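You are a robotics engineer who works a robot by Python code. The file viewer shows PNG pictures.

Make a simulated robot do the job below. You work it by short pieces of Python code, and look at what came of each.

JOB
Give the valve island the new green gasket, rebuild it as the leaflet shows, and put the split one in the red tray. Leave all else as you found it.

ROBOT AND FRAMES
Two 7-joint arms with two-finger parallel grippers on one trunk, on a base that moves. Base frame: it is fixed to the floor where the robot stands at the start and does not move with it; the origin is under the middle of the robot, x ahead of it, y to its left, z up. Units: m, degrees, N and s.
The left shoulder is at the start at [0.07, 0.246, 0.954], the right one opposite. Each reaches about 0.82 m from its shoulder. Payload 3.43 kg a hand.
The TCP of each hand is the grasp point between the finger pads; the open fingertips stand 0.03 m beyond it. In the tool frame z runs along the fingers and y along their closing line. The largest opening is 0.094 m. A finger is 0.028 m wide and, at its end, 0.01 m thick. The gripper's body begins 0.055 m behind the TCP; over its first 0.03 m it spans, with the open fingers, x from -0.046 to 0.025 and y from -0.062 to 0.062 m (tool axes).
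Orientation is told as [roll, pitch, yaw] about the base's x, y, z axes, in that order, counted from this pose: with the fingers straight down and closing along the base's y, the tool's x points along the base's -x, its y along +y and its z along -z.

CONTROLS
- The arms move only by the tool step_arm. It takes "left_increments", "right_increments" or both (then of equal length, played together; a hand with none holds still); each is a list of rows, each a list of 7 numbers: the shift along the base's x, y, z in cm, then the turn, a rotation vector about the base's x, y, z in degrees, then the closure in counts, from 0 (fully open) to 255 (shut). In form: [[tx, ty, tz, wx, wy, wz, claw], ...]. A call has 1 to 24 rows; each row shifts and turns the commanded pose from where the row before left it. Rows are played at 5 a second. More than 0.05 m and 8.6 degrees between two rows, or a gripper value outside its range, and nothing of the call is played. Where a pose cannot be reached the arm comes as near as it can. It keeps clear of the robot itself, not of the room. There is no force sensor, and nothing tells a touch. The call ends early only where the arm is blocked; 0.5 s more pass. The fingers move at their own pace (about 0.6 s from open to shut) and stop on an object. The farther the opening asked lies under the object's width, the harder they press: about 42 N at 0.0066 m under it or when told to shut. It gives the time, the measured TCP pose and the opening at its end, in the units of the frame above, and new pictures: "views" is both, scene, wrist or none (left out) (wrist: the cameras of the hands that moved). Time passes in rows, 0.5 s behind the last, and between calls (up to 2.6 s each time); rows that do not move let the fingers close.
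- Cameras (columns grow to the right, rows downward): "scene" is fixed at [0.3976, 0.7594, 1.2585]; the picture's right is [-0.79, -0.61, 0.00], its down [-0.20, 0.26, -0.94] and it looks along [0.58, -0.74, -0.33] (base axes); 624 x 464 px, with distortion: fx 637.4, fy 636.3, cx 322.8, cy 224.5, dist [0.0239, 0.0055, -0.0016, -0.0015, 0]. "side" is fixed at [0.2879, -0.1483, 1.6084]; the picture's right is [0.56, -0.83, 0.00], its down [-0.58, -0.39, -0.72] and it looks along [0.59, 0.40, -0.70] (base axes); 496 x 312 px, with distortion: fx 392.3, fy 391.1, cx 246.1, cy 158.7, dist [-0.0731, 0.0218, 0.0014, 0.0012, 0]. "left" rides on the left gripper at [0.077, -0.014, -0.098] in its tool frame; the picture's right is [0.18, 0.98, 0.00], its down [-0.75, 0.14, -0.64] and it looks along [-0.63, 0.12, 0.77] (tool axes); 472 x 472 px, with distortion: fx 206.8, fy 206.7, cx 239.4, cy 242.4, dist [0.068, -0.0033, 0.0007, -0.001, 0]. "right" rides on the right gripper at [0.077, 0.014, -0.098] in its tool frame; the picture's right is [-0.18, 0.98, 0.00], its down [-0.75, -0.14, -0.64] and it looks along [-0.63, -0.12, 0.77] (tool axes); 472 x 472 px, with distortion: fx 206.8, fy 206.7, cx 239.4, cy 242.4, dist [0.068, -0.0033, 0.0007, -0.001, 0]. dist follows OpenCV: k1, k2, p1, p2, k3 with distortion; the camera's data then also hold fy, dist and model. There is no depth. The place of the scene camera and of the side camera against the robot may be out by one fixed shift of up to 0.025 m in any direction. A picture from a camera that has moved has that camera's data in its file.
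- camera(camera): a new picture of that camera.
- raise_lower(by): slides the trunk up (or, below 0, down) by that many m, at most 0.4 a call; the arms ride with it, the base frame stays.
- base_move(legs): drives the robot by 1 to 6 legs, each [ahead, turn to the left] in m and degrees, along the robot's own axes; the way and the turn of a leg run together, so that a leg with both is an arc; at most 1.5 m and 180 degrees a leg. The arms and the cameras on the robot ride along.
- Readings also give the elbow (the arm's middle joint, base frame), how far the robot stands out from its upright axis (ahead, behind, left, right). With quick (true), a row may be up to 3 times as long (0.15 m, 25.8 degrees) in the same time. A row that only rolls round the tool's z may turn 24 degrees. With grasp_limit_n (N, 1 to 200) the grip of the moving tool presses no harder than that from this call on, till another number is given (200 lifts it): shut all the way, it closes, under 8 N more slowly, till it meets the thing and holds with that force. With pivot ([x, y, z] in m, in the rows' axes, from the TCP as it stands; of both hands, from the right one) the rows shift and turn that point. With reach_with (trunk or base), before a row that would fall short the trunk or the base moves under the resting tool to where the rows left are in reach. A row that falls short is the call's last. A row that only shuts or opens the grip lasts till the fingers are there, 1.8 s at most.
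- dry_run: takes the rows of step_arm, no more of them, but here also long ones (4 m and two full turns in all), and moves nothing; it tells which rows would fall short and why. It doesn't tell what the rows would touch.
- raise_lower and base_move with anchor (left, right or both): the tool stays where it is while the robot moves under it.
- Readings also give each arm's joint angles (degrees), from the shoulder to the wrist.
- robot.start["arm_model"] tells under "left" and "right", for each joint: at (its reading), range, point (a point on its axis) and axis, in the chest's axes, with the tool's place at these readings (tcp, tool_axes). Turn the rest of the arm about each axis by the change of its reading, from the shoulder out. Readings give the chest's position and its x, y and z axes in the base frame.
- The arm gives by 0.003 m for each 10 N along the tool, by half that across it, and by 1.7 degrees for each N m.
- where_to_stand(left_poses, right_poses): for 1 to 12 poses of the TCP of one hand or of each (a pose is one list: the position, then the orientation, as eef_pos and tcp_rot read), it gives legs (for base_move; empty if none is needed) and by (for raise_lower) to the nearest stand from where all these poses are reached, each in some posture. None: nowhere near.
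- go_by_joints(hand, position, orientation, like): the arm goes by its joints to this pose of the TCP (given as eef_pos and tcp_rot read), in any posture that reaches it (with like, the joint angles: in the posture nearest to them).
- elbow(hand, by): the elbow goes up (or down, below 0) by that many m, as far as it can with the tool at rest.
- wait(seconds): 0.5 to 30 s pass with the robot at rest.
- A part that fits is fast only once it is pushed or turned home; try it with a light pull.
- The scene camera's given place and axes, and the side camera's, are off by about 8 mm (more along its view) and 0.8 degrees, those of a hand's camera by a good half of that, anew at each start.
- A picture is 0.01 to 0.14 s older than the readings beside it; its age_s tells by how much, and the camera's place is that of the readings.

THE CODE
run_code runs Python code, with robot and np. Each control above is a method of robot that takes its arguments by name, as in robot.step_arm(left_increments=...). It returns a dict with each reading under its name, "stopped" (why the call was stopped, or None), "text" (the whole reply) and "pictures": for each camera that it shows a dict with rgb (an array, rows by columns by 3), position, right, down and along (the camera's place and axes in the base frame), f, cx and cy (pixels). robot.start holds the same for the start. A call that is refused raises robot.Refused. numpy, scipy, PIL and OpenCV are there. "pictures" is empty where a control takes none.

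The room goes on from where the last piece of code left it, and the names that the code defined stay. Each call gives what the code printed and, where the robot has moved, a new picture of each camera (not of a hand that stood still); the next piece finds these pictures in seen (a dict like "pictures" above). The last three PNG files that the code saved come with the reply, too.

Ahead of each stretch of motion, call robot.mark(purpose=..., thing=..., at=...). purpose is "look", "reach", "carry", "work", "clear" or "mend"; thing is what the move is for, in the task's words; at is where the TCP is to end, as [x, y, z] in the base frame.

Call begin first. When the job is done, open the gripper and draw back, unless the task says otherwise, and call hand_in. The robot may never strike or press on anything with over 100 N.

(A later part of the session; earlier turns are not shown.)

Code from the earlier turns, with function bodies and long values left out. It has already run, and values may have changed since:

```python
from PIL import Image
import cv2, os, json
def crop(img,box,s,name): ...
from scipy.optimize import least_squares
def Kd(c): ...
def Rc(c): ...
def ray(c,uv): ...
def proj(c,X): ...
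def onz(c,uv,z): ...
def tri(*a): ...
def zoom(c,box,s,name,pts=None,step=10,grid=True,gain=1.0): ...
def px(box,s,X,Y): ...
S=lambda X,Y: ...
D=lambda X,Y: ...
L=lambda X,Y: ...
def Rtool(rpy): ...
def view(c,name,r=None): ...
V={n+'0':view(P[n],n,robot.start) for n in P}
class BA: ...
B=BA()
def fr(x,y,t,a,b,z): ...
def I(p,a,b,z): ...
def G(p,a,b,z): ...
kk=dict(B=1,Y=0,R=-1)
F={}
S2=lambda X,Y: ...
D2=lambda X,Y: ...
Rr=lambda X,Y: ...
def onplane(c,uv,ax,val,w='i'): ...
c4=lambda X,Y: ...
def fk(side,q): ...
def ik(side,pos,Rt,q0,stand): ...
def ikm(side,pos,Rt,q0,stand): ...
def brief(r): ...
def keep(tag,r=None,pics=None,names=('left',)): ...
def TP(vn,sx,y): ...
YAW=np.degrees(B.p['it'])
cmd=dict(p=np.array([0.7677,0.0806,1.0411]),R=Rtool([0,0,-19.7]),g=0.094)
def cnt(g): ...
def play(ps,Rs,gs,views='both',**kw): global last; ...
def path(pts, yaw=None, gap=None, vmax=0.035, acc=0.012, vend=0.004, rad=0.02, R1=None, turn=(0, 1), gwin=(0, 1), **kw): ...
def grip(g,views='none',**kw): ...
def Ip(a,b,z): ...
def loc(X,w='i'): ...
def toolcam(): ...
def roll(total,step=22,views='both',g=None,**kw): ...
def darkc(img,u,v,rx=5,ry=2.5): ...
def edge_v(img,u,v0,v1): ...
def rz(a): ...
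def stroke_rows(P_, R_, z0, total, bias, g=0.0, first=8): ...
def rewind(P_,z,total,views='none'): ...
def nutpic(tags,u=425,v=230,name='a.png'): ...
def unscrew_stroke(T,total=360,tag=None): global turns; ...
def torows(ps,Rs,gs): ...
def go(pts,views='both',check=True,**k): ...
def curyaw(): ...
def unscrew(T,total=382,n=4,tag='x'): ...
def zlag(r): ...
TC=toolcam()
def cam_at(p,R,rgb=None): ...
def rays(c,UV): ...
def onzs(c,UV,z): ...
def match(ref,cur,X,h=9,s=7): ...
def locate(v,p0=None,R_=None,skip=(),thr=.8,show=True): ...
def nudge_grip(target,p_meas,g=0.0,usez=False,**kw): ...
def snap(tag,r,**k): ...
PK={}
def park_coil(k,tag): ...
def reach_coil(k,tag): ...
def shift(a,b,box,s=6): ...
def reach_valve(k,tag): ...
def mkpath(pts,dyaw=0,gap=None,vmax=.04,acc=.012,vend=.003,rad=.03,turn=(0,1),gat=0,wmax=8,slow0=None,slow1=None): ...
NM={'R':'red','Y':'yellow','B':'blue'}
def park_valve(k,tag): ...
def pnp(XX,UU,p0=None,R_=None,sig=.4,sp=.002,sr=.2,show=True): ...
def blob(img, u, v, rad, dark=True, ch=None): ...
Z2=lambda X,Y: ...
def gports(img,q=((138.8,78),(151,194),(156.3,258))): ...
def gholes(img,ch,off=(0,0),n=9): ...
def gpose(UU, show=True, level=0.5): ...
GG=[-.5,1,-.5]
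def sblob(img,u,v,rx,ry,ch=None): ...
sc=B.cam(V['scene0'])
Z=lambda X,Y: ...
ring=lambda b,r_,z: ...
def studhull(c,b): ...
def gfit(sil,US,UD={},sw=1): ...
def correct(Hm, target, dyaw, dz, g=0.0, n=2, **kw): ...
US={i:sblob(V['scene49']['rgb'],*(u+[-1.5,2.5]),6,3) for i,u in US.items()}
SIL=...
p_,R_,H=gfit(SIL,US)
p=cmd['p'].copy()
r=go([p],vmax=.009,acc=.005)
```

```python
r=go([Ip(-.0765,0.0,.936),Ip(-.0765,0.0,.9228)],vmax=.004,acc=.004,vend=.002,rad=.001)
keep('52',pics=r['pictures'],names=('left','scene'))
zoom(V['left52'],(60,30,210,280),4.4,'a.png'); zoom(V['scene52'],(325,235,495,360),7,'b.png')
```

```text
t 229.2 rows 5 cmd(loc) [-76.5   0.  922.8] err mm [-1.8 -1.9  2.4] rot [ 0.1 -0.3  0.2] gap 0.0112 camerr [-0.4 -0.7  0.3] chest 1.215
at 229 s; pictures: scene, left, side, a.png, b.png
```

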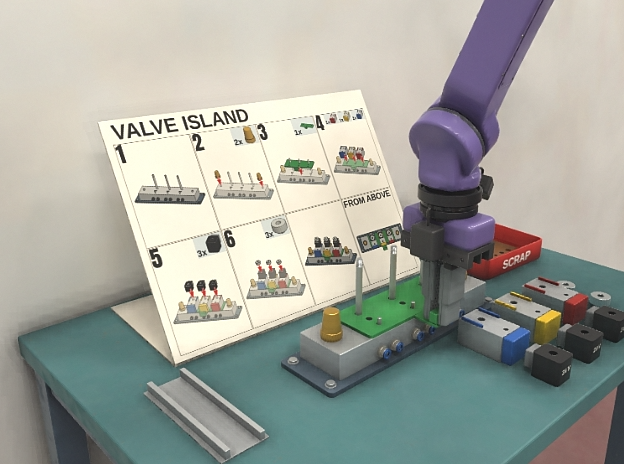

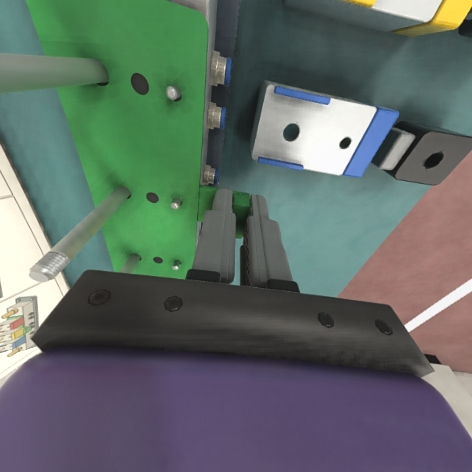

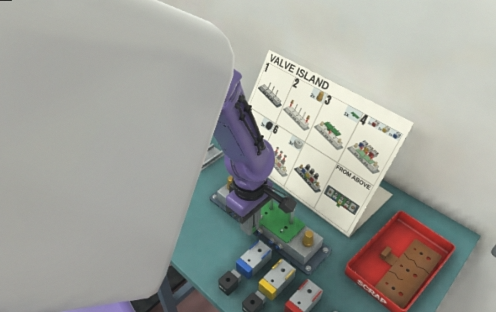

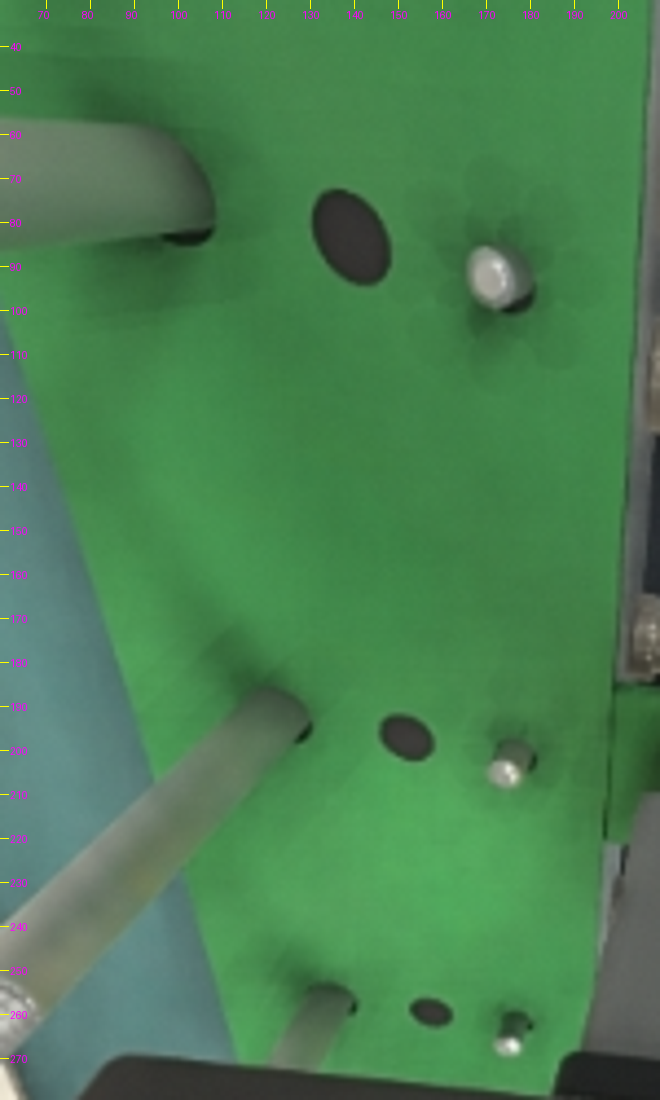

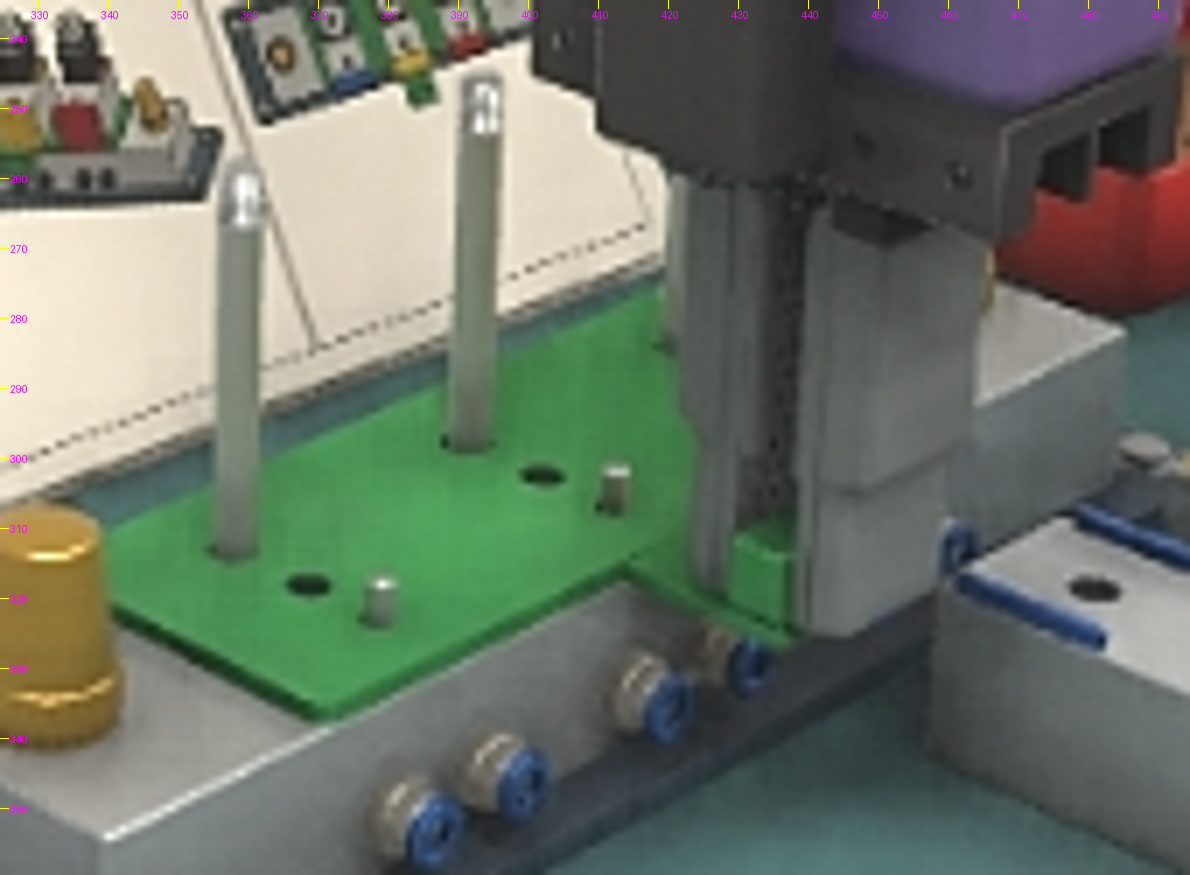

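```python
def vpose(img,q=((243.3,200),(233.3,245)),show=True):
    U=np.array([blob(img,*q[0],7.5),blob(img,*q[1],8)]); U=np.array([blob(img,*U[0],7.5),blob(img,*U[1],8)])
    def f(x): return (proj(TC,[x[:3]+.034*np.array([np.cos(x[3]),np.sin(x[3]),0]),x[:3]])-U).ravel()
    x=least_squares(f,[-.016,0,.013,0],x_scale=.001).x
    if show: print('  valve hole in tool',(x[:3]*1000).round(2),'yaw',np.degrees(x[3]).round(2),U.round(1).tolist())
    return x
for t in('34','37','40'): vpose(V['left'+t]['rgb'])
robot.mark(purpose='clear',thing='new green gasket',at=Ip(-.0765,0,.926).tolist())
r=play([cmd['p']+[0,0,.002]]*2,[cmd['R']]*2,[0,.026],views='none')
T=Ip(-.1162,-.0508,.8952); p=cmd['p'].copy(); p[2]=.985; Th=T.copy(); Th[2]=.975
robot.mark(purpose='reach',thing='blue valve',at=T.tolist())
r=go([p,Th,T],dyaw=YAW-curyaw(),turn=(.18,.72),wmax=14,rad=[(.03,.03),(.03,.035)],gap=.050,gat=.3); brief(r)
keep('53',pics=r['pictures'],names=('left','scene'))
x=vpose(V['left53']['rgb'])
zoom(V['left53'],(170,120,320,290),6,'a.png')
```

```text
valve hole in tool [-17.06  -0.54  12.63] yaw 0.29 [[243.3, 200.0], [233.3, 244.0]]
  valve hole in tool [-16.11  -0.56  12.39] yaw 0.17 [[243.5, 198.7], [233.5, 243.2]]
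  valve hole in tool [-17.42  -0.49  11.59] yaw -0.04 [[242.9, 201.3], [233.2, 245.4]]
t 229.8 rows 2 cmd(loc) [-76.5   0.  924.8] err mm [-1.5 -1.  -1. ] rot [-0.4  0.1  0.2] gap 0.0258 chest 1.213
t 233.0 rows 13 cmd(loc) [-116.2  -50.8  895.2] err mm [-2.2  0.8 -2.4] rot [-0.  -0.1  0.3] gap 0.0502 camerr [-1.7 -0.3 -2.6] chest 1.212
t 233.0 stopped None L [0.6653, 0.105, 0.8928] [0.0, -0.1, -9.0] gap 0.0502 q [136.6, 14.2, -1.3, 121.7, -30.1, -19.1, 38.3] chest [0.1919, -0.0325, 1.2123]
  valve hole in tool [-19.83  -1.24  12.15] yaw 0.29 [[241.2, 204.4], [231.6, 247.4]]
at 233 s; pictures: scene, left, side, a.png
```

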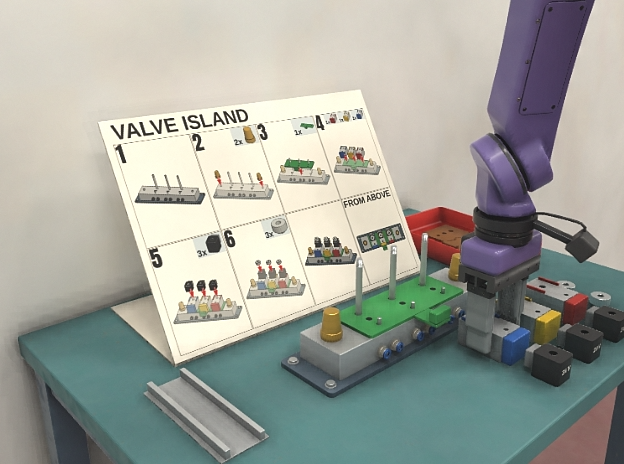

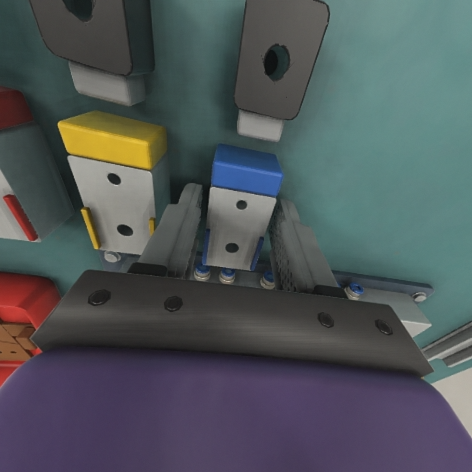

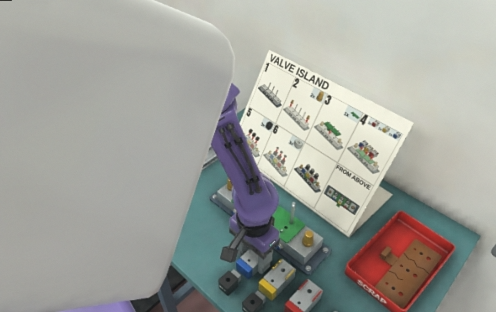

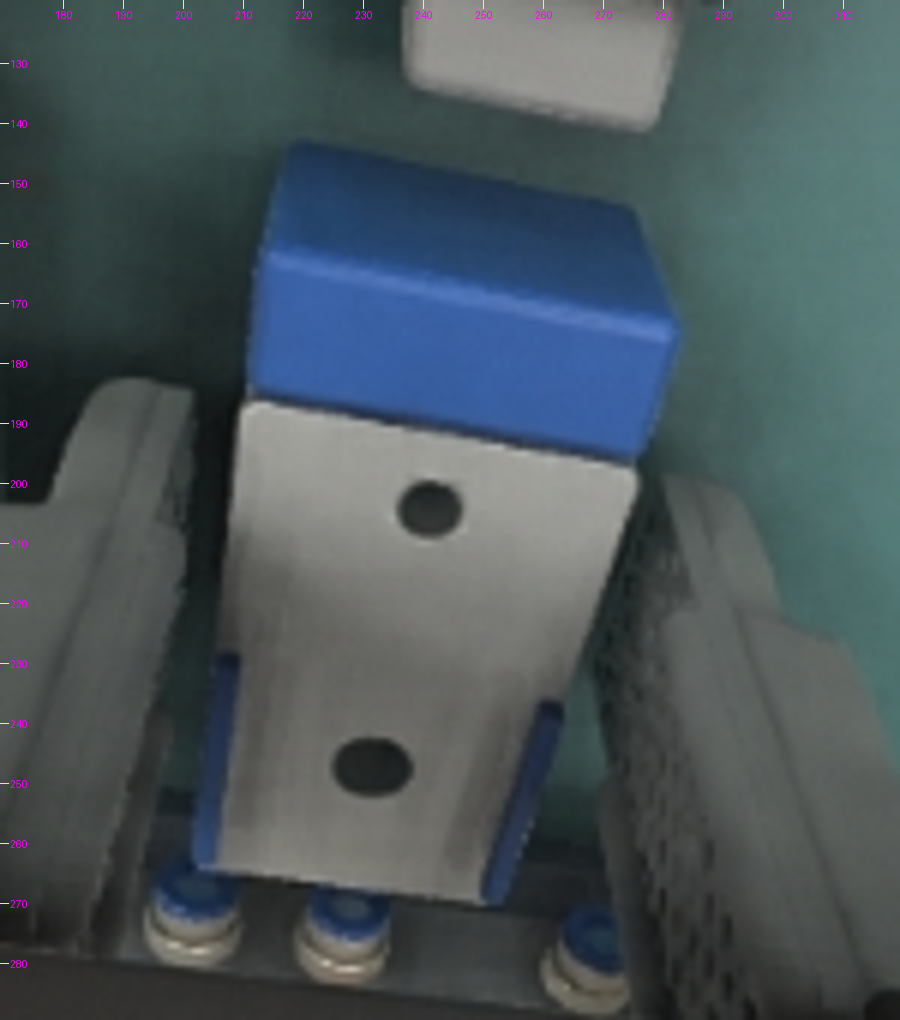

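```python
VB=np.array([.0003,.0003,0])
def carry_valve(k,tag):
    r=grip(0.0,views='wrist',grasp_limit_n=30); assert .036<r['left_finger_gap']<.039
    x=vpose(r['pictures']['left']['rgb'])
    T=Ip(0,kk[k]*.06,0)-cmd['R']@(x[:3]+VB); T[2]=.9648+.0355+x[2]+.0045
    robot.mark(purpose='carry',thing=NM[k]+' valve',at=[*T[:2],.939])
    p=cmd['p'].copy(); p[2]=1.03; Th=T.copy(); Th[2]=1.05
    r=go([p,Th,T],rad=[(.07,.05),(.04,.022)],vmax=.035)
    keep(tag,pics=r['pictures'],names=('left','scene')); return r
r=carry_valve('B','54')
x=vpose(V['left54']['rgb'])
cc=cam_at(cmd['p'],cmd['R'])
pts=[Ip(a,b,z) for a,z in((0,.9648),(-.018,.891),(-.034,.899)) for b in(-.06,0,.06)]
zoom(V['left54'],(20,90,400,290),4,'a.png',pts=proj(cc,pts)); zoom(V['scene54'],(325,195,445,315),8,'b.png')
locate(V['left54'],skip=['hR','hY','hB'])
```

```text
t 234.1 rows 1 cmd(loc) [-116.2  -50.8  895.2] err mm [-1.   0.1 -1.3] rot [-0.  -0.2  0.4] gap 0.0380 camerr [-0.1  0.1 -1.9] chest 1.212
  valve hole in tool [-19.45  -0.42  12.67] yaw -0.05 [[242.3, 203.5], [232.9, 246.6]]
t 237.0 rows 12 cmd(loc) [ -19.2   60.1 1017.5] err mm [-1.1  0.1  1.7] rot [-0.  -0.2  0.4] gap 0.0380 camerr [-0.7 -1.6 -1.8] chest 1.212
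  valve hole in tool [-19.4   -0.47  12.64] yaw 0.04 [[242.4, 203.5], [232.8, 246.6]]
  tool at [ -19.    56.7 1018. ] off [ 0.1 -3.4  0.5] sd [0.5 0.6 0.8] rot [-0.05  0.01  0.12] f1:0.3 f2:0.3 f5:0.2 f6:0.1
at 237 s; pictures: scene, left, side, a.png, b.png
```

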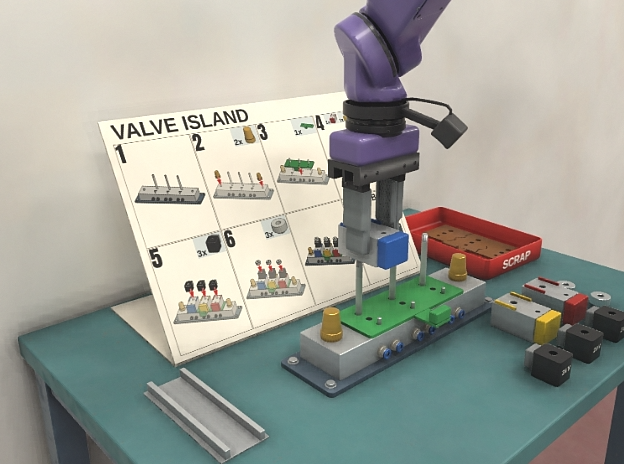

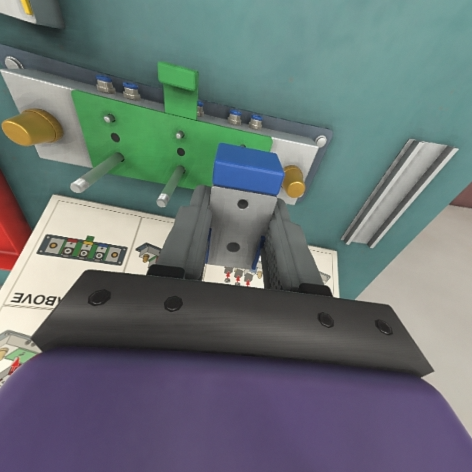

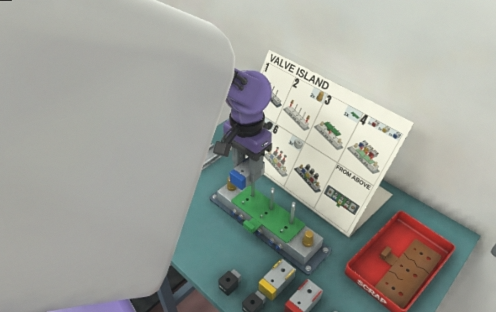

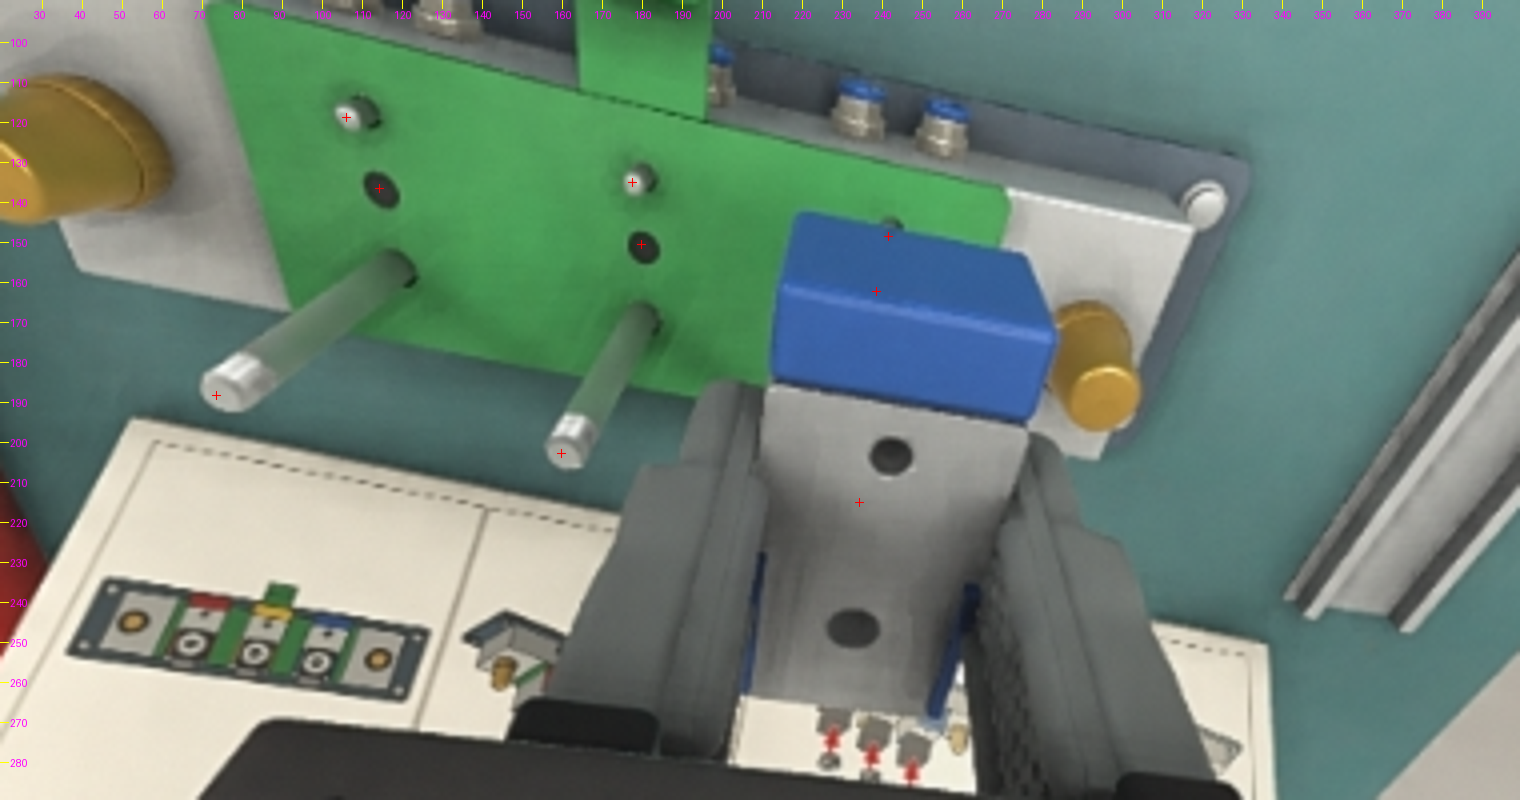

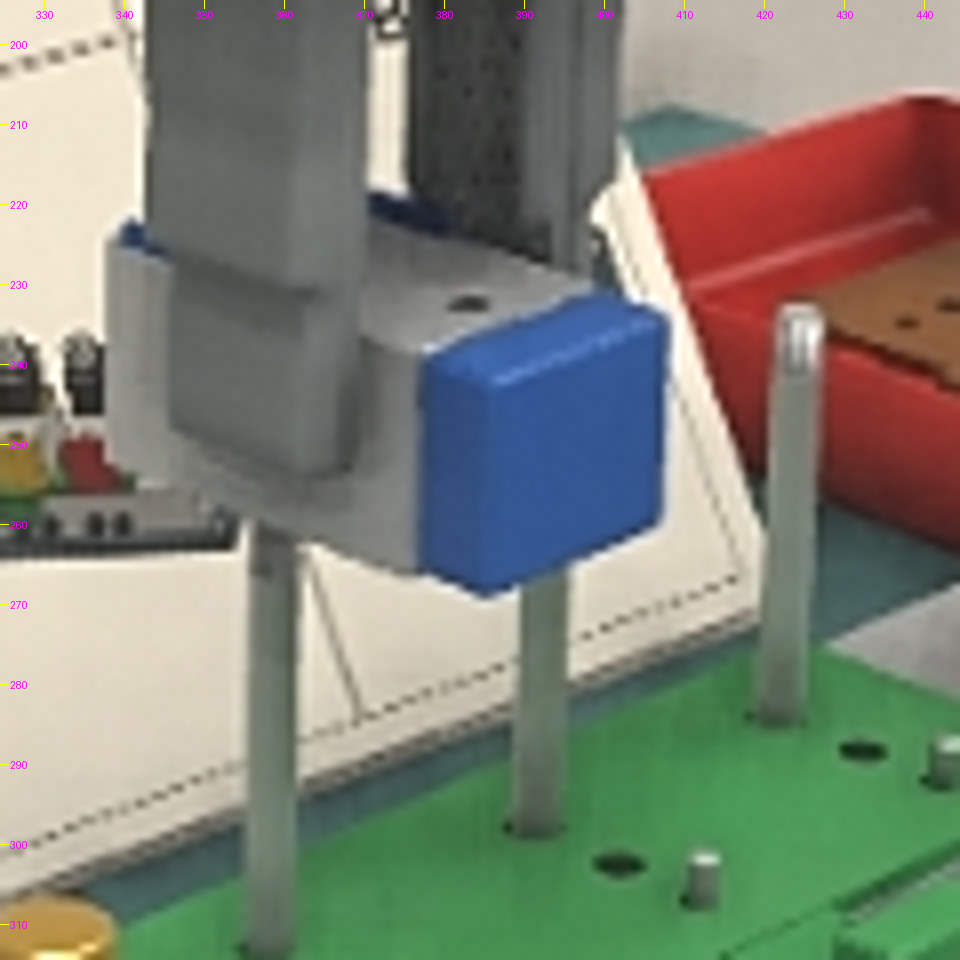

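```python
Z=lambda X,Y:px((20,90),4,X,Y); img=V['left54']['rgb']
zoom(V['left54'],(60,170,180,215),12,'a.png',step=5)
XX=[Ip(0,-.06,.9648),Ip(0,0,.9648),Ip(-.034,-.06,.899),Ip(-.034,0,.899),Ip(-.018,-.0594,.891),Ip(-.018,.0006,.891)]+[F[k](B.p) for k in('mL','cFL','cBL','sFL','cBR')]
UU=[Z(223,391),Z(566,454),Z(345,117),Z(635,182),blob(img,*Z(381,190),6,ch=GG),blob(img,*Z(644,247),5,ch=GG),Z(1104,398),Z(1194,228),Z(1100,459),Z(1205,206),Z(78,268)]
p_,R_=pnp(XX,UU,sig=[.4,.4,.5,.5,.5,.5,.5,.8,.8,.8,.8])
def vreport(p_,R_,x,tag,q=None):
    Hh=p_+R_@(x[:3]+VB); Hp=p_+R_@(x[:3]+VB+.034*np.array([np.cos(x[3]),np.sin(x[3]),0])); Hb=Hh+R_@[0,0,.0355]
    print('  stud hole top',(loc(Hh)*1000).round(1),'bottom',(loc(Hb)*1000).round(1),'pin hole',(loc(Hp)*1000).round(1))
    u=proj(sc,Hp)[0]+[.22,.38]; m=sblob(V['scene'+tag]['rgb'],*u,4.5,2.5); m=sblob(V['scene'+tag]['rgb'],*m,4.5,2.5); print('  scene: pin hole seen minus expected',(m-u).round(2))
    return Hb,Hp
Hb,Hp=vreport(p_,R_,x,'54')
for k in 'BYR':
    u=proj(sc,Ip(-.034,kk[k]*.06,.9261))[0]+[.22,.38]; print(k,sblob(V['scene0']['rgb'],*u,4.5,2.5)-u)
```

```text
at [ -19.7   59.2 1018.4] off [-0.6 -0.9  0.9] sd [0.4 0.4 0.5] rot [0.31 0.02 0.4 ] res [[-0.8, 0.9], [-0.3, -0.1], [0.9, -0.1], [0.0, 0.3], [0.7, -0.3], [0.3, -0.5], [-0.3, -0.4], [0.1, -0.1], [-0.5, -0.1], [0.5, -0.4], [0.6, 0.6]]
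  stud hole top [  -0.6   59.3 1005.7] bottom [ -0.7  59.5 970.2] pin hole [ -34.6   59.1 1005.8]
  scene: pin hole seen minus expected [ 0.46 -0.19]
B [ 0.0123 -0.1811]
Y [-0.0675 -0.2965]
R [-0.0839 -0.2874]
at 237 s; pictures: a.png
```

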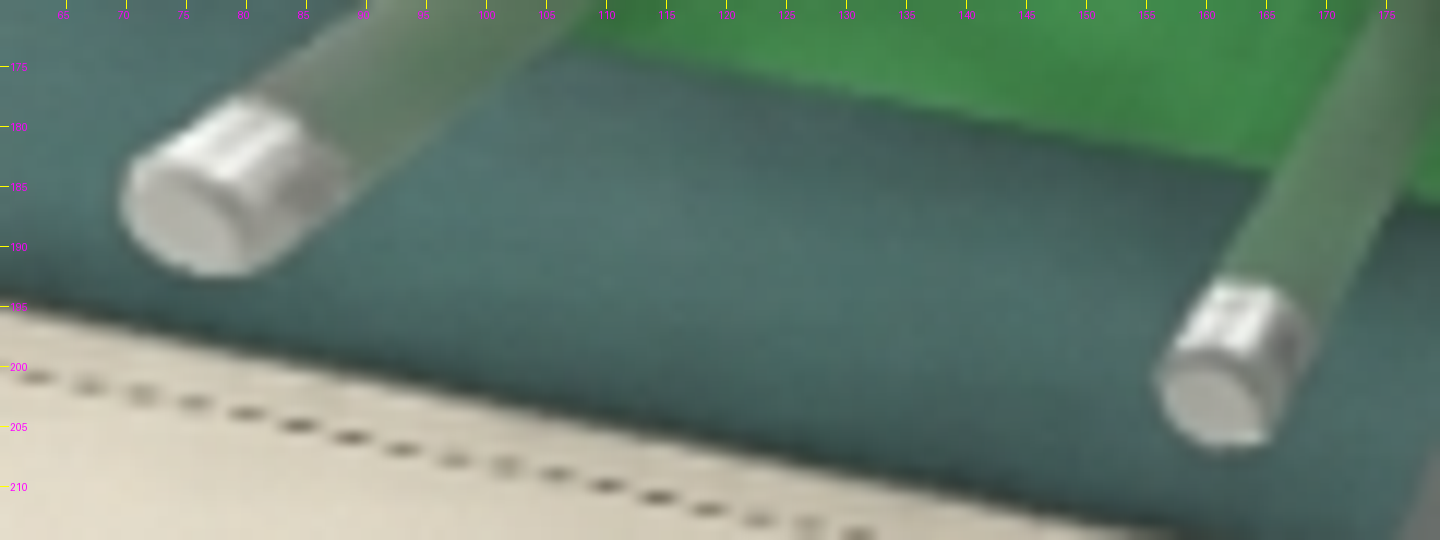

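```python
def start_on(Hb,b,dz,tag,dyaw=0):
    d=Ip(0,b,0)-Hb; d[2]=0; p0=cmd['p']+d; R=rz(dyaw)@cmd['R']
    r=play([p0+[0,0,dz*f] for f in(.2,.45,.72,1)],[R]*4,[0]*4); keep(tag,pics=r['pictures'],names=('left','scene'))
    print('  z lag',round(zlag(r)*1000+1.3,1)); return r
r=start_on(Hb+np.array([-.0001,-.0001,0]),.06,-.011,'55',dyaw=-.3)
x=vpose(V['left55']['rgb'])
u=proj(sc,Hp+[0,0,-.011])[0]+[.22,.2]; print(sblob(V['scene55']['rgb'],*u,4.5,2.5)-u)
zoom(V['scene55'],(325,195,445,315),8,'b.png')
```

```text
t 238.4 rows 4 cmd(loc) [ -18.4   60.8 1006.5] err mm [-2.  -1.  -1.9] rot [-0.1 -0.1  0.1] gap 0.0380 camerr [-0.7 -0.6 -2. ] chest 1.212
  z lag -0.1
  valve hole in tool [-19.44  -0.44  12.73] yaw -0.01 [[242.4, 203.5], [232.9, 246.6]]
[-0.6475  0.0621]
at 238 s; pictures: scene, left, side, b.png
```

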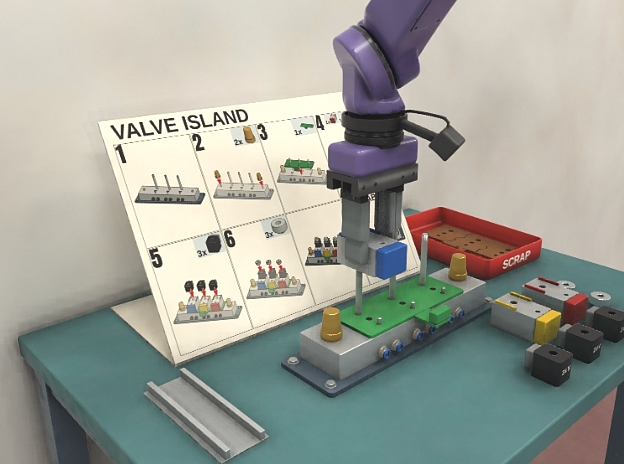

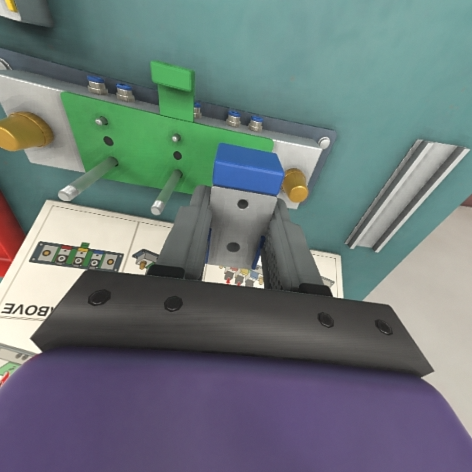

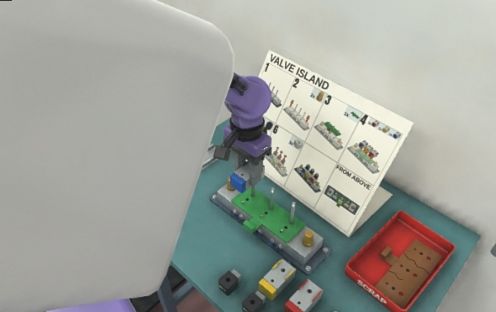

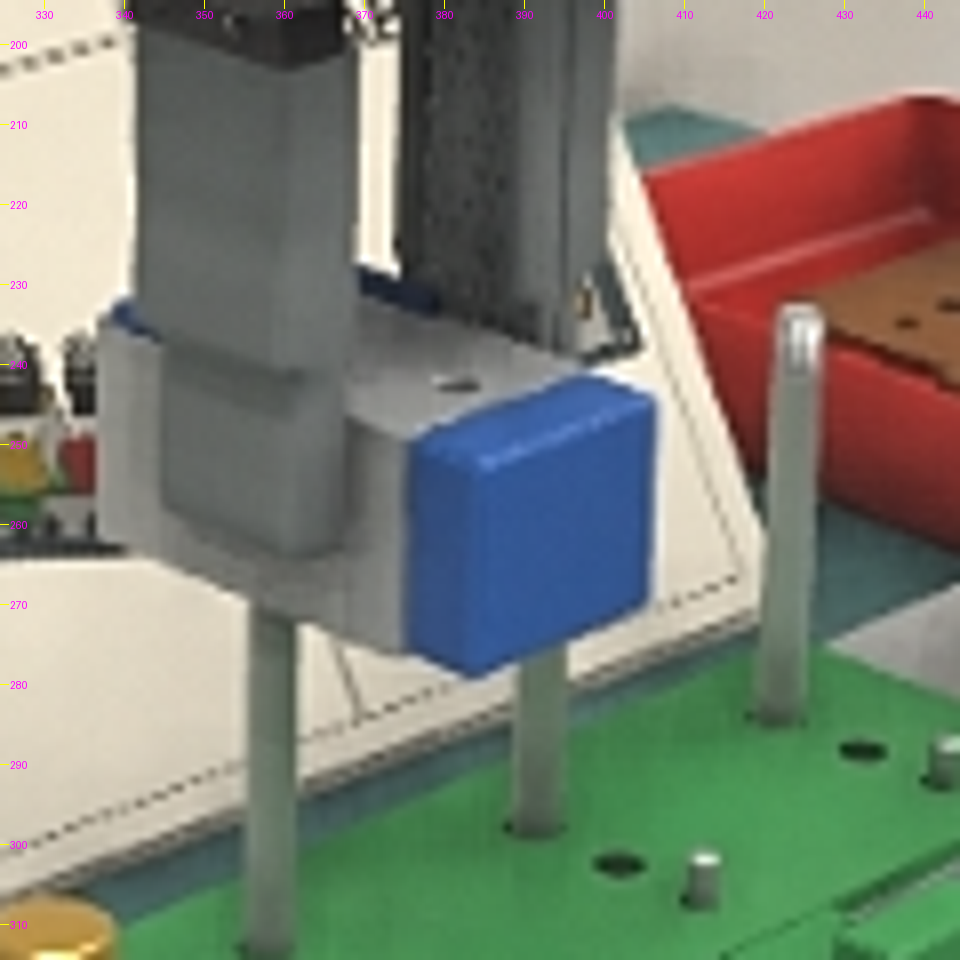

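```python
def seat_valve(k,x,tag):
    p=cmd['p'].copy(); p[2]=.9261+x[2]-.0015
    r=go([p],vmax=.012,acc=.006,vend=.002,slow1=(.011,.004)); keep(tag,pics=r['pictures'],names=('left','scene'))
    u=proj(sc,Ip(-.034,kk[k]*.06,.9261))[0]+[.22,.38]
    print('  z lag',round(zlag(r)*1000+1.3,1),'pin hole now minus at start',sblob(V['scene'+tag]['rgb'],*u,4.5,2.5)-sblob(V['scene0']['rgb'],*u,4.5,2.5))
    u,v=u.astype(int); Image.fromarray(np.hstack([cv2.resize(V[t]['rgb'][v-35:v+50,u-50:u+35],None,fx=8,fy=8,interpolation=cv2.INTER_CUBIC) for t in('scene0','scene'+tag)])).save('a.png')
seat_valve('B',x,'56')
```

```text
t 240.5 rows 9 cmd(loc) [-18.4  60.8 937.3] err mm [-1.  -0.6  2. ] rot [-0.1 -0.2  0.1] gap 0.0380 camerr [-1.  -0.4 -0. ] chest 1.212
  z lag 2.8 pin hole now minus at start [0.6876 0.0279]
at 241 s; pictures: scene, left, side, a.png
```

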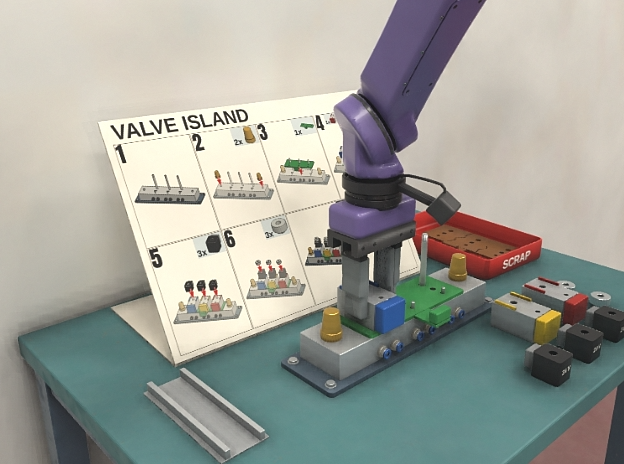

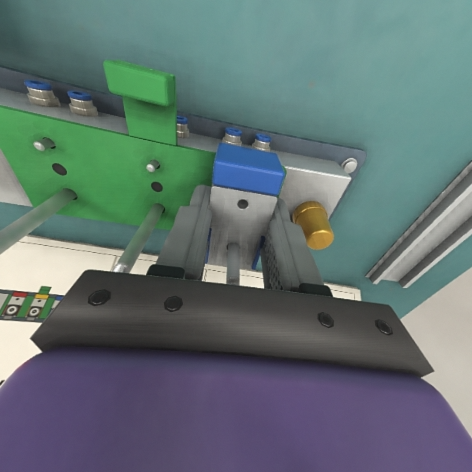

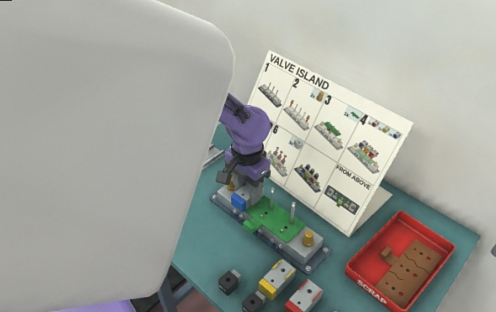

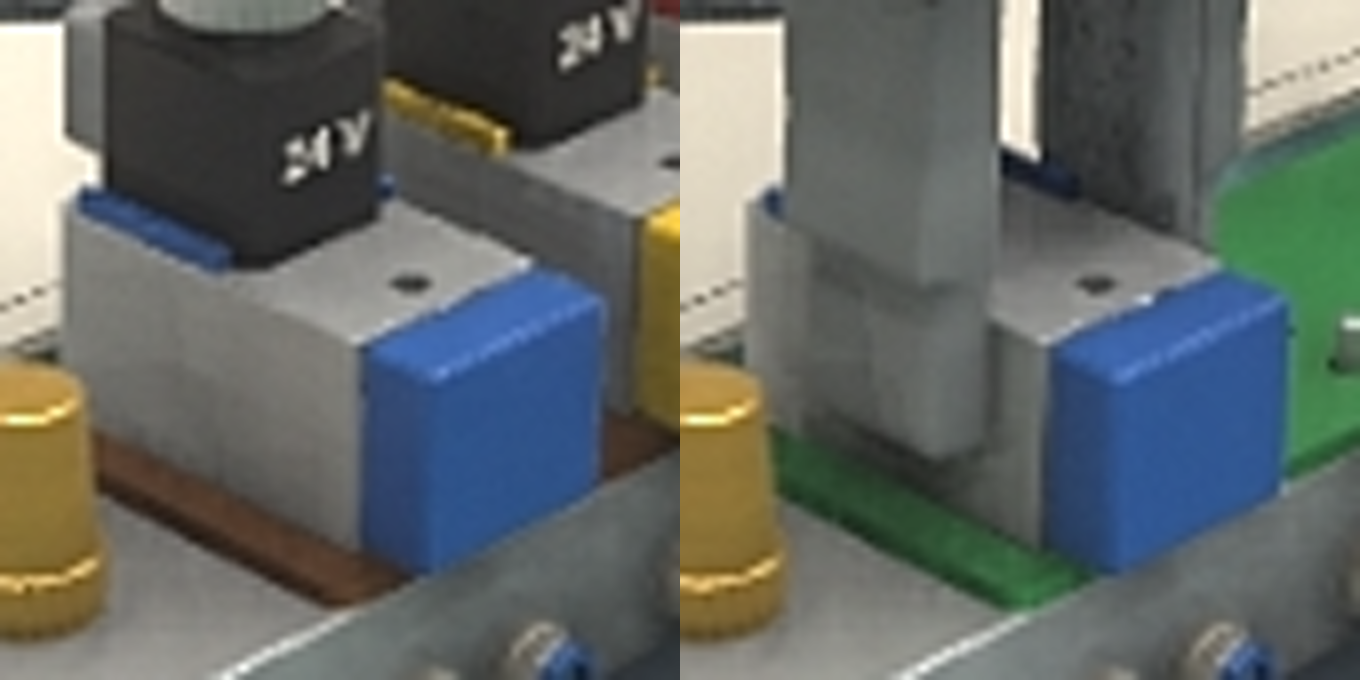

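```python
def let_go(thing,g,up=.002):
    robot.mark(purpose='clear',thing=thing,at=(cmd['p']+[0,0,up]).tolist())
    return play([cmd['p']+[0,0,up]]*2,[cmd['R']]*2,[cmd['g'],g],views='none')
def fetch_valve(k,tag):
    T=PK['valve'+k][1].copy(); T[2]=.8955; p=cmd['p'].copy(); p[2]=1.035; Th=T.copy(); Th[2]=1.0
    robot.mark(purpose='reach',thing=NM[k]+' valve',at=T.tolist())
    r=go([p,Th,T],rad=[(.035,.04),(.05,.05)],gap=.054,gat=.35,slow0=(.02,.014)); keep(tag,pics=r['pictures'],names=('left','scene'))
    return vpose(V['left'+tag]['rgb'])
let_go('blue valve',.047)
x=fetch_valve('Y','57')
assert abs(x[1])<.004 and -.022<x[0]<-.011 and .009<x[2]<.016 and abs(x[3])<.06
r=carry_valve('Y','58')
x=vpose(V['left58']['rgb'])
cc=cam_at(cmd['p'],cmd['R'])
pts=[Ip(a,b,z) for a,z in((0,.9648),(-.018,.891),(-.034,.899)) for b in(-.06,0,.06)]
zoom(V['left58'],(40,70,420,270),4,'a.png',pts=proj(cc,pts))
```

```text
t 241.2 rows 2 cmd(loc) [-18.4  60.8 939.3] err mm [-0.8  0.8 -2.4] rot [-0.1 -0.2  0.1] gap 0.0467 chest 1.212
t 244.6 rows 15 cmd(loc) [-116.  -120.   895.5] err mm [-1.3 -0.8 -1.4] rot [-0.1  0.   0.6] gap 0.0535 camerr [-1.9 -1.1 -3.4] chest 1.212
  valve hole in tool [-17.     0.56  12.85] yaw 0.24 [[245.1, 200.0], [234.9, 244.0]]
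t 246.1 rows 1 cmd(loc) [-116.  -120.   895.5] err mm [-1.7 -1.3 -1.6] rot [-0.2  0.   0.6] gap 0.0378 camerr [-2.3 -1.4 -3.6] chest 1.212
  valve hole in tool [-16.87  -0.52  12.21] yaw 0.23 [[243.3, 200.0], [233.4, 244.2]]
t 248.9 rows 12 cmd(loc) [ -16.6    0.3 1017. ] err mm [-1.1 -1.9 -1.6] rot [-0.2  0.   0.6] gap 0.0378 camerr [-0.5 -2.1 -2.5] chest 1.213
  valve hole in tool [-16.91  -0.5   12.31] yaw 0.26 [[243.4, 200.0], [233.4, 244.2]]
at 249 s; pictures: scene, left, side, a.png
```

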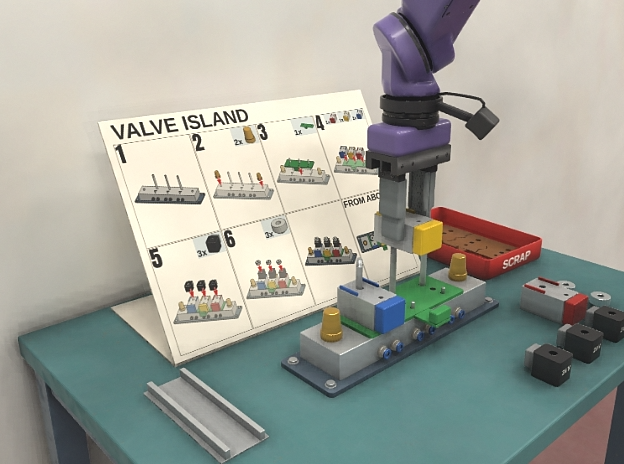

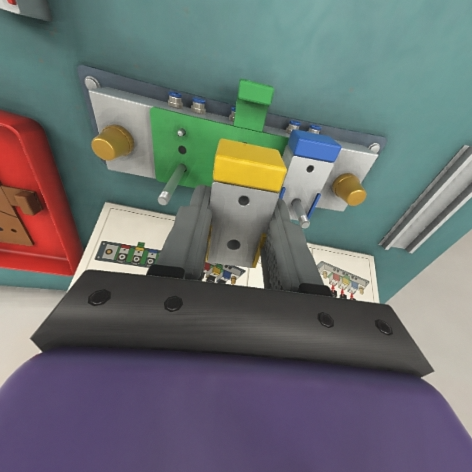

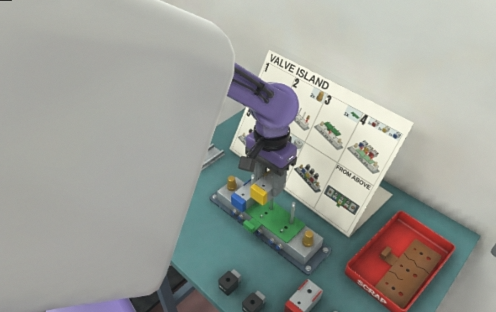

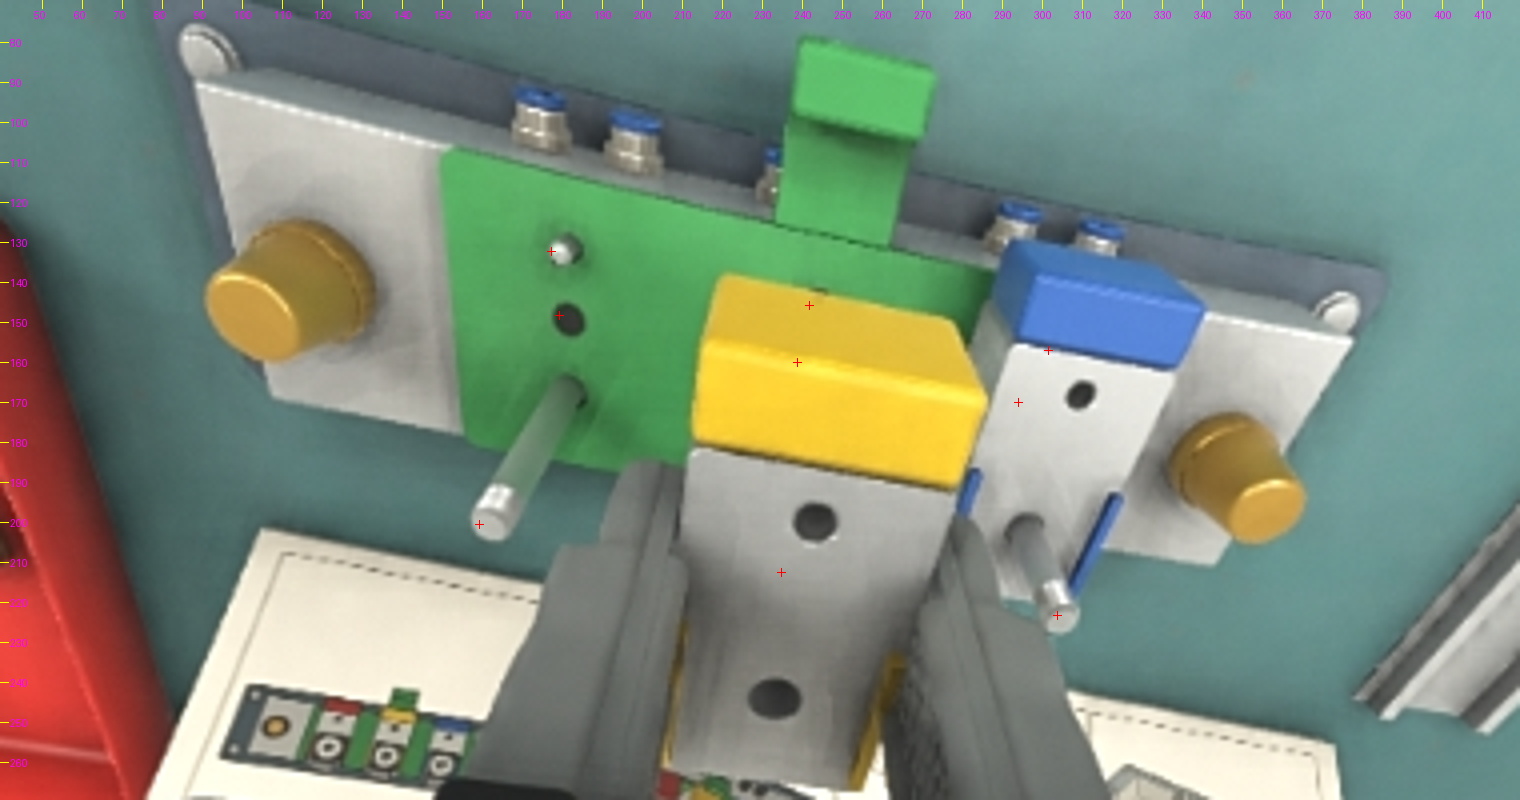

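```python
Z=lambda X,Y:px((40,70),4,X,Y); img=V['left58']['rgb']
XX=[Ip(0,-.06,.9648),Ip(0,.06,.9648),Ip(-.034,-.06,.899),Ip(-.018,-.0594,.891)]+[F[k](B.p) for k in('mL','mR','cFL','cBL','cBR','cFR','sFL','sFR')]
UU=[Z(491,527),Z(1060,617),Z(561,252),blob(img,*Z(569,319),5,ch=GG),Z(1271,510),Z(252,315),Z(1355,340),Z(1217,566),Z(270,396),Z(194,81),Z(1340,311),Z(202,51)]
p_,R_=pnp(XX,UU,sig=[.4,.4,.5,.5,.5,.5,.8,.8,.8,.8,.8,.8])
Hb,Hp=vreport(p_,R_,x,'58')
locate(V['left58'],skip=['hR','hY','hB','f1','f2','f5','f6']);
```

```text
at [ -16.8   -1.5 1016.7] off [-0.2 -1.8 -0.3] sd [0.4 0.5 0.4] rot [-0.02  0.01  0.45] res [[-0.8, -0.3], [1.2, 0.7], [-0.3, 0.2], [0.2, -0.8], [-1.0, -0.5], [0.7, 0.5], [-0.2, -0.4], [-0.4, -0.5], [0.5, 0.1], [-0.2, -0.0], [0.9, 0.2], [-0.2, 0.5]]
  stud hole top [  -0.2   -1.7 1004.4] bottom [ -0.2  -1.7 968.9] pin hole [ -34.2   -1.6 1004.4]
  scene: pin hole seen minus expected [ 0.57 -0.68]
  tool at [ -16.8   -2.  1016.8] off [-0.2 -2.4 -0.2] sd [0.5 0.7 0.4] rot [-0.01  0.06  0.44] mL:0.2 cFL:0.7 cBR:0.1 sFR:0.1 sFL:0.8
at 249 s; pictures: none, as the robot has not moved
```

```python
r=start_on(Hb+np.array([-.0003,-.0002,0]),0,-.011,'59',dyaw=-.2)
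u=proj(sc,Ip(-.034,0,Hp[2]-.011))[0]+[.22,.1]; e=sblob(V['scene59']['rgb'],*u,4.5,2.5)-u; print(e)
x2=vpose(V['left59']['rgb'])
assert zlag(r)+.0013<.0025 and abs(x2[2]-x[2])<.001 and e[1]>-1.8
seat_valve('Y',x,'60')
```

```text
t 250.2 rows 4 cmd(loc) [ -16.1    2.2 1006. ] err mm [-0.6 -0.5 -1.3] rot [-0.2  0.1  0.8] gap 0.0378 camerr [-0.1 -0.2 -2.6] chest 1.213
  z lag -0.2
[0.0472 0.6289]
  valve hole in tool [-16.92  -0.53  12.34] yaw 0.28 [[243.4, 200.0], [233.3, 244.2]]
t 252.4 rows 9 cmd(loc) [-16.1   2.2 936.9] err mm [-0.8 -1.3  1.1] rot [-0.2  0.   0.8] gap 0.0378 camerr [-0.6 -1.4  0.4] chest 1.214
  z lag 2.5 pin hole now minus at start [0.0947 0.3658]
at 252 s; pictures: scene, left, side, a.png
```

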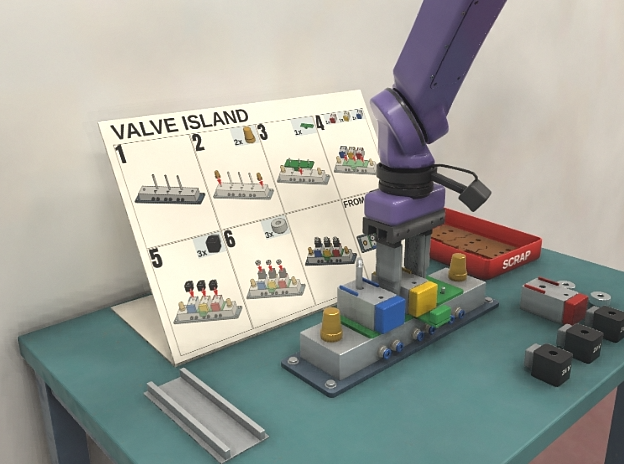

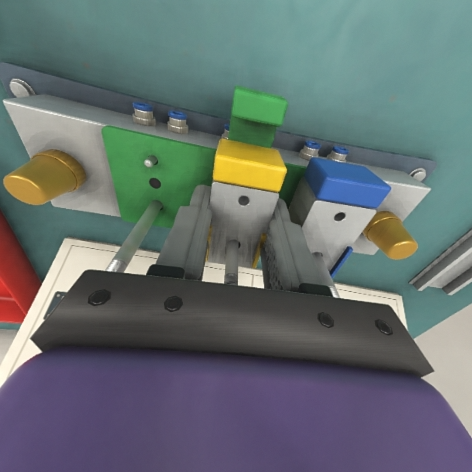

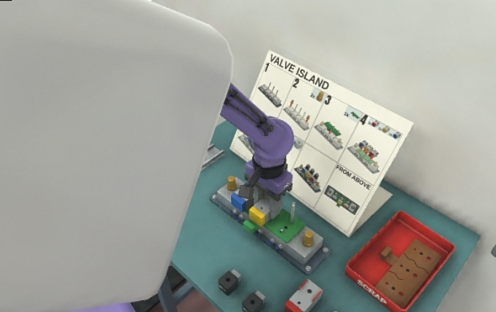

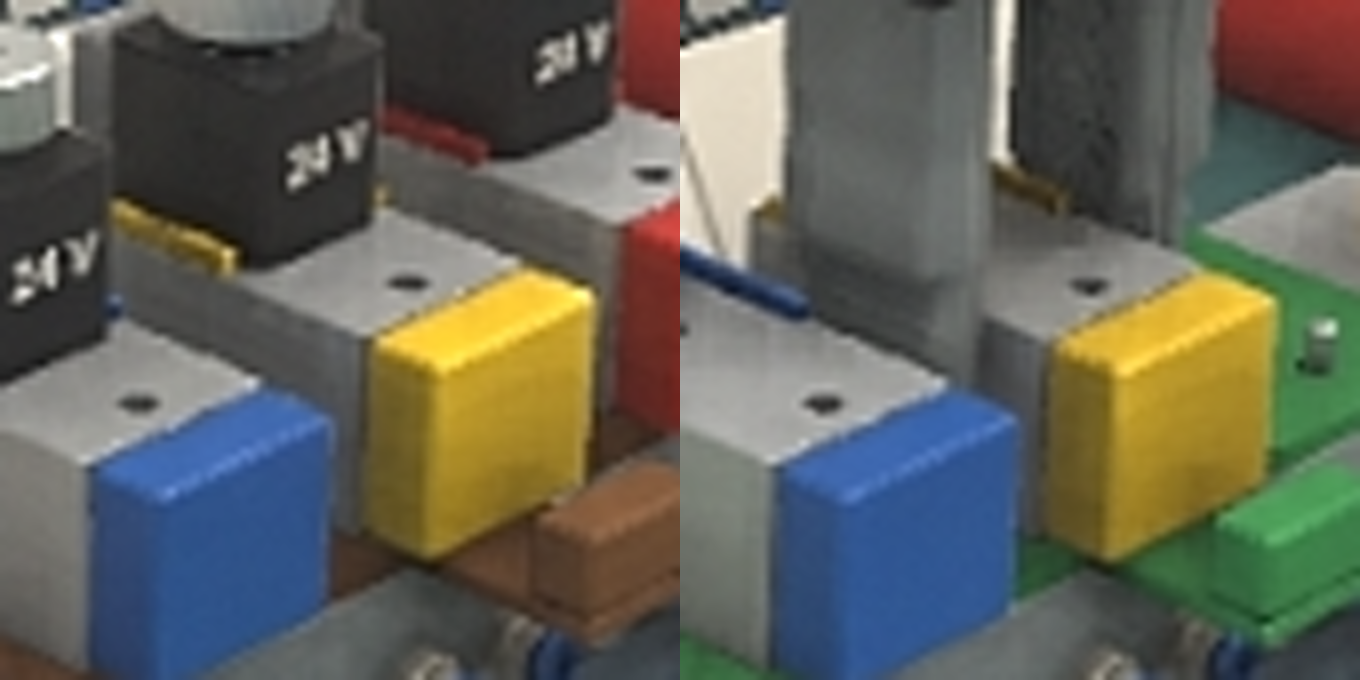

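```python
let_go('yellow valve',.047)
x=fetch_valve('R','61')
assert abs(x[1])<.005 and -.022<x[0]<-.011 and .009<x[2]<.016 and abs(x[3])<.06
r=carry_valve('R','62'); print(r['left_tcp_rot'])
x=vpose(V['left62']['rgb'])
cc=cam_at(cmd['p'],cmd['R'])
pts=[Ip(a,b,z) for a,z in((0,.9648),) for b in(-.06,0,.06)]
zoom(V['left62'],(110,70,470,270),4,'a.png',pts=proj(cc,pts))
```

```text
t 253.1 rows 2 cmd(loc) [-16.1   2.2 938.9] err mm [-1.3 -0.7 -0.9] rot [-0.2  0.2  0.1] gap 0.0468 chest 1.213
t 256.6 rows 15 cmd(loc) [-116.  -190.   895.5] err mm [-1.5 -0.1 -2.4] rot [-0.  -0.1  0.2] gap 0.0536 camerr [-0.1  0.2 -4. ] chest 1.213
  valve hole in tool [-17.05   0.34  12.54] yaw -0.1 [[244.4, 200.2], [234.6, 244.3]]
t 257.3 rows 1 cmd(loc) [-116.  -190.   895.5] err mm [-1.4 -0.2 -2.6] rot [-0.  -0.2  0.2] gap 0.0379 camerr [-0.1  0.3 -4.3] chest 1.213
  valve hole in tool [-17.14  -0.68  12.12] yaw 0.21 [[242.9, 200.5], [233.1, 244.6]]
t 260.4 rows 13 cmd(loc) [ -16.8  -59.5 1016.9] err mm [-1.5 -1.  -1.1] rot [-0.  -0.2  0.2] gap 0.0379 camerr [-1.9 -0.9 -3.7] chest 1.213
[0.0, -0.2, -9.6]
  valve hole in tool [-17.05  -0.49  12.07] yaw 0.16 [[243.3, 200.4], [233.3, 244.6]]
at 260 s; pictures: scene, left, side, a.png
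```

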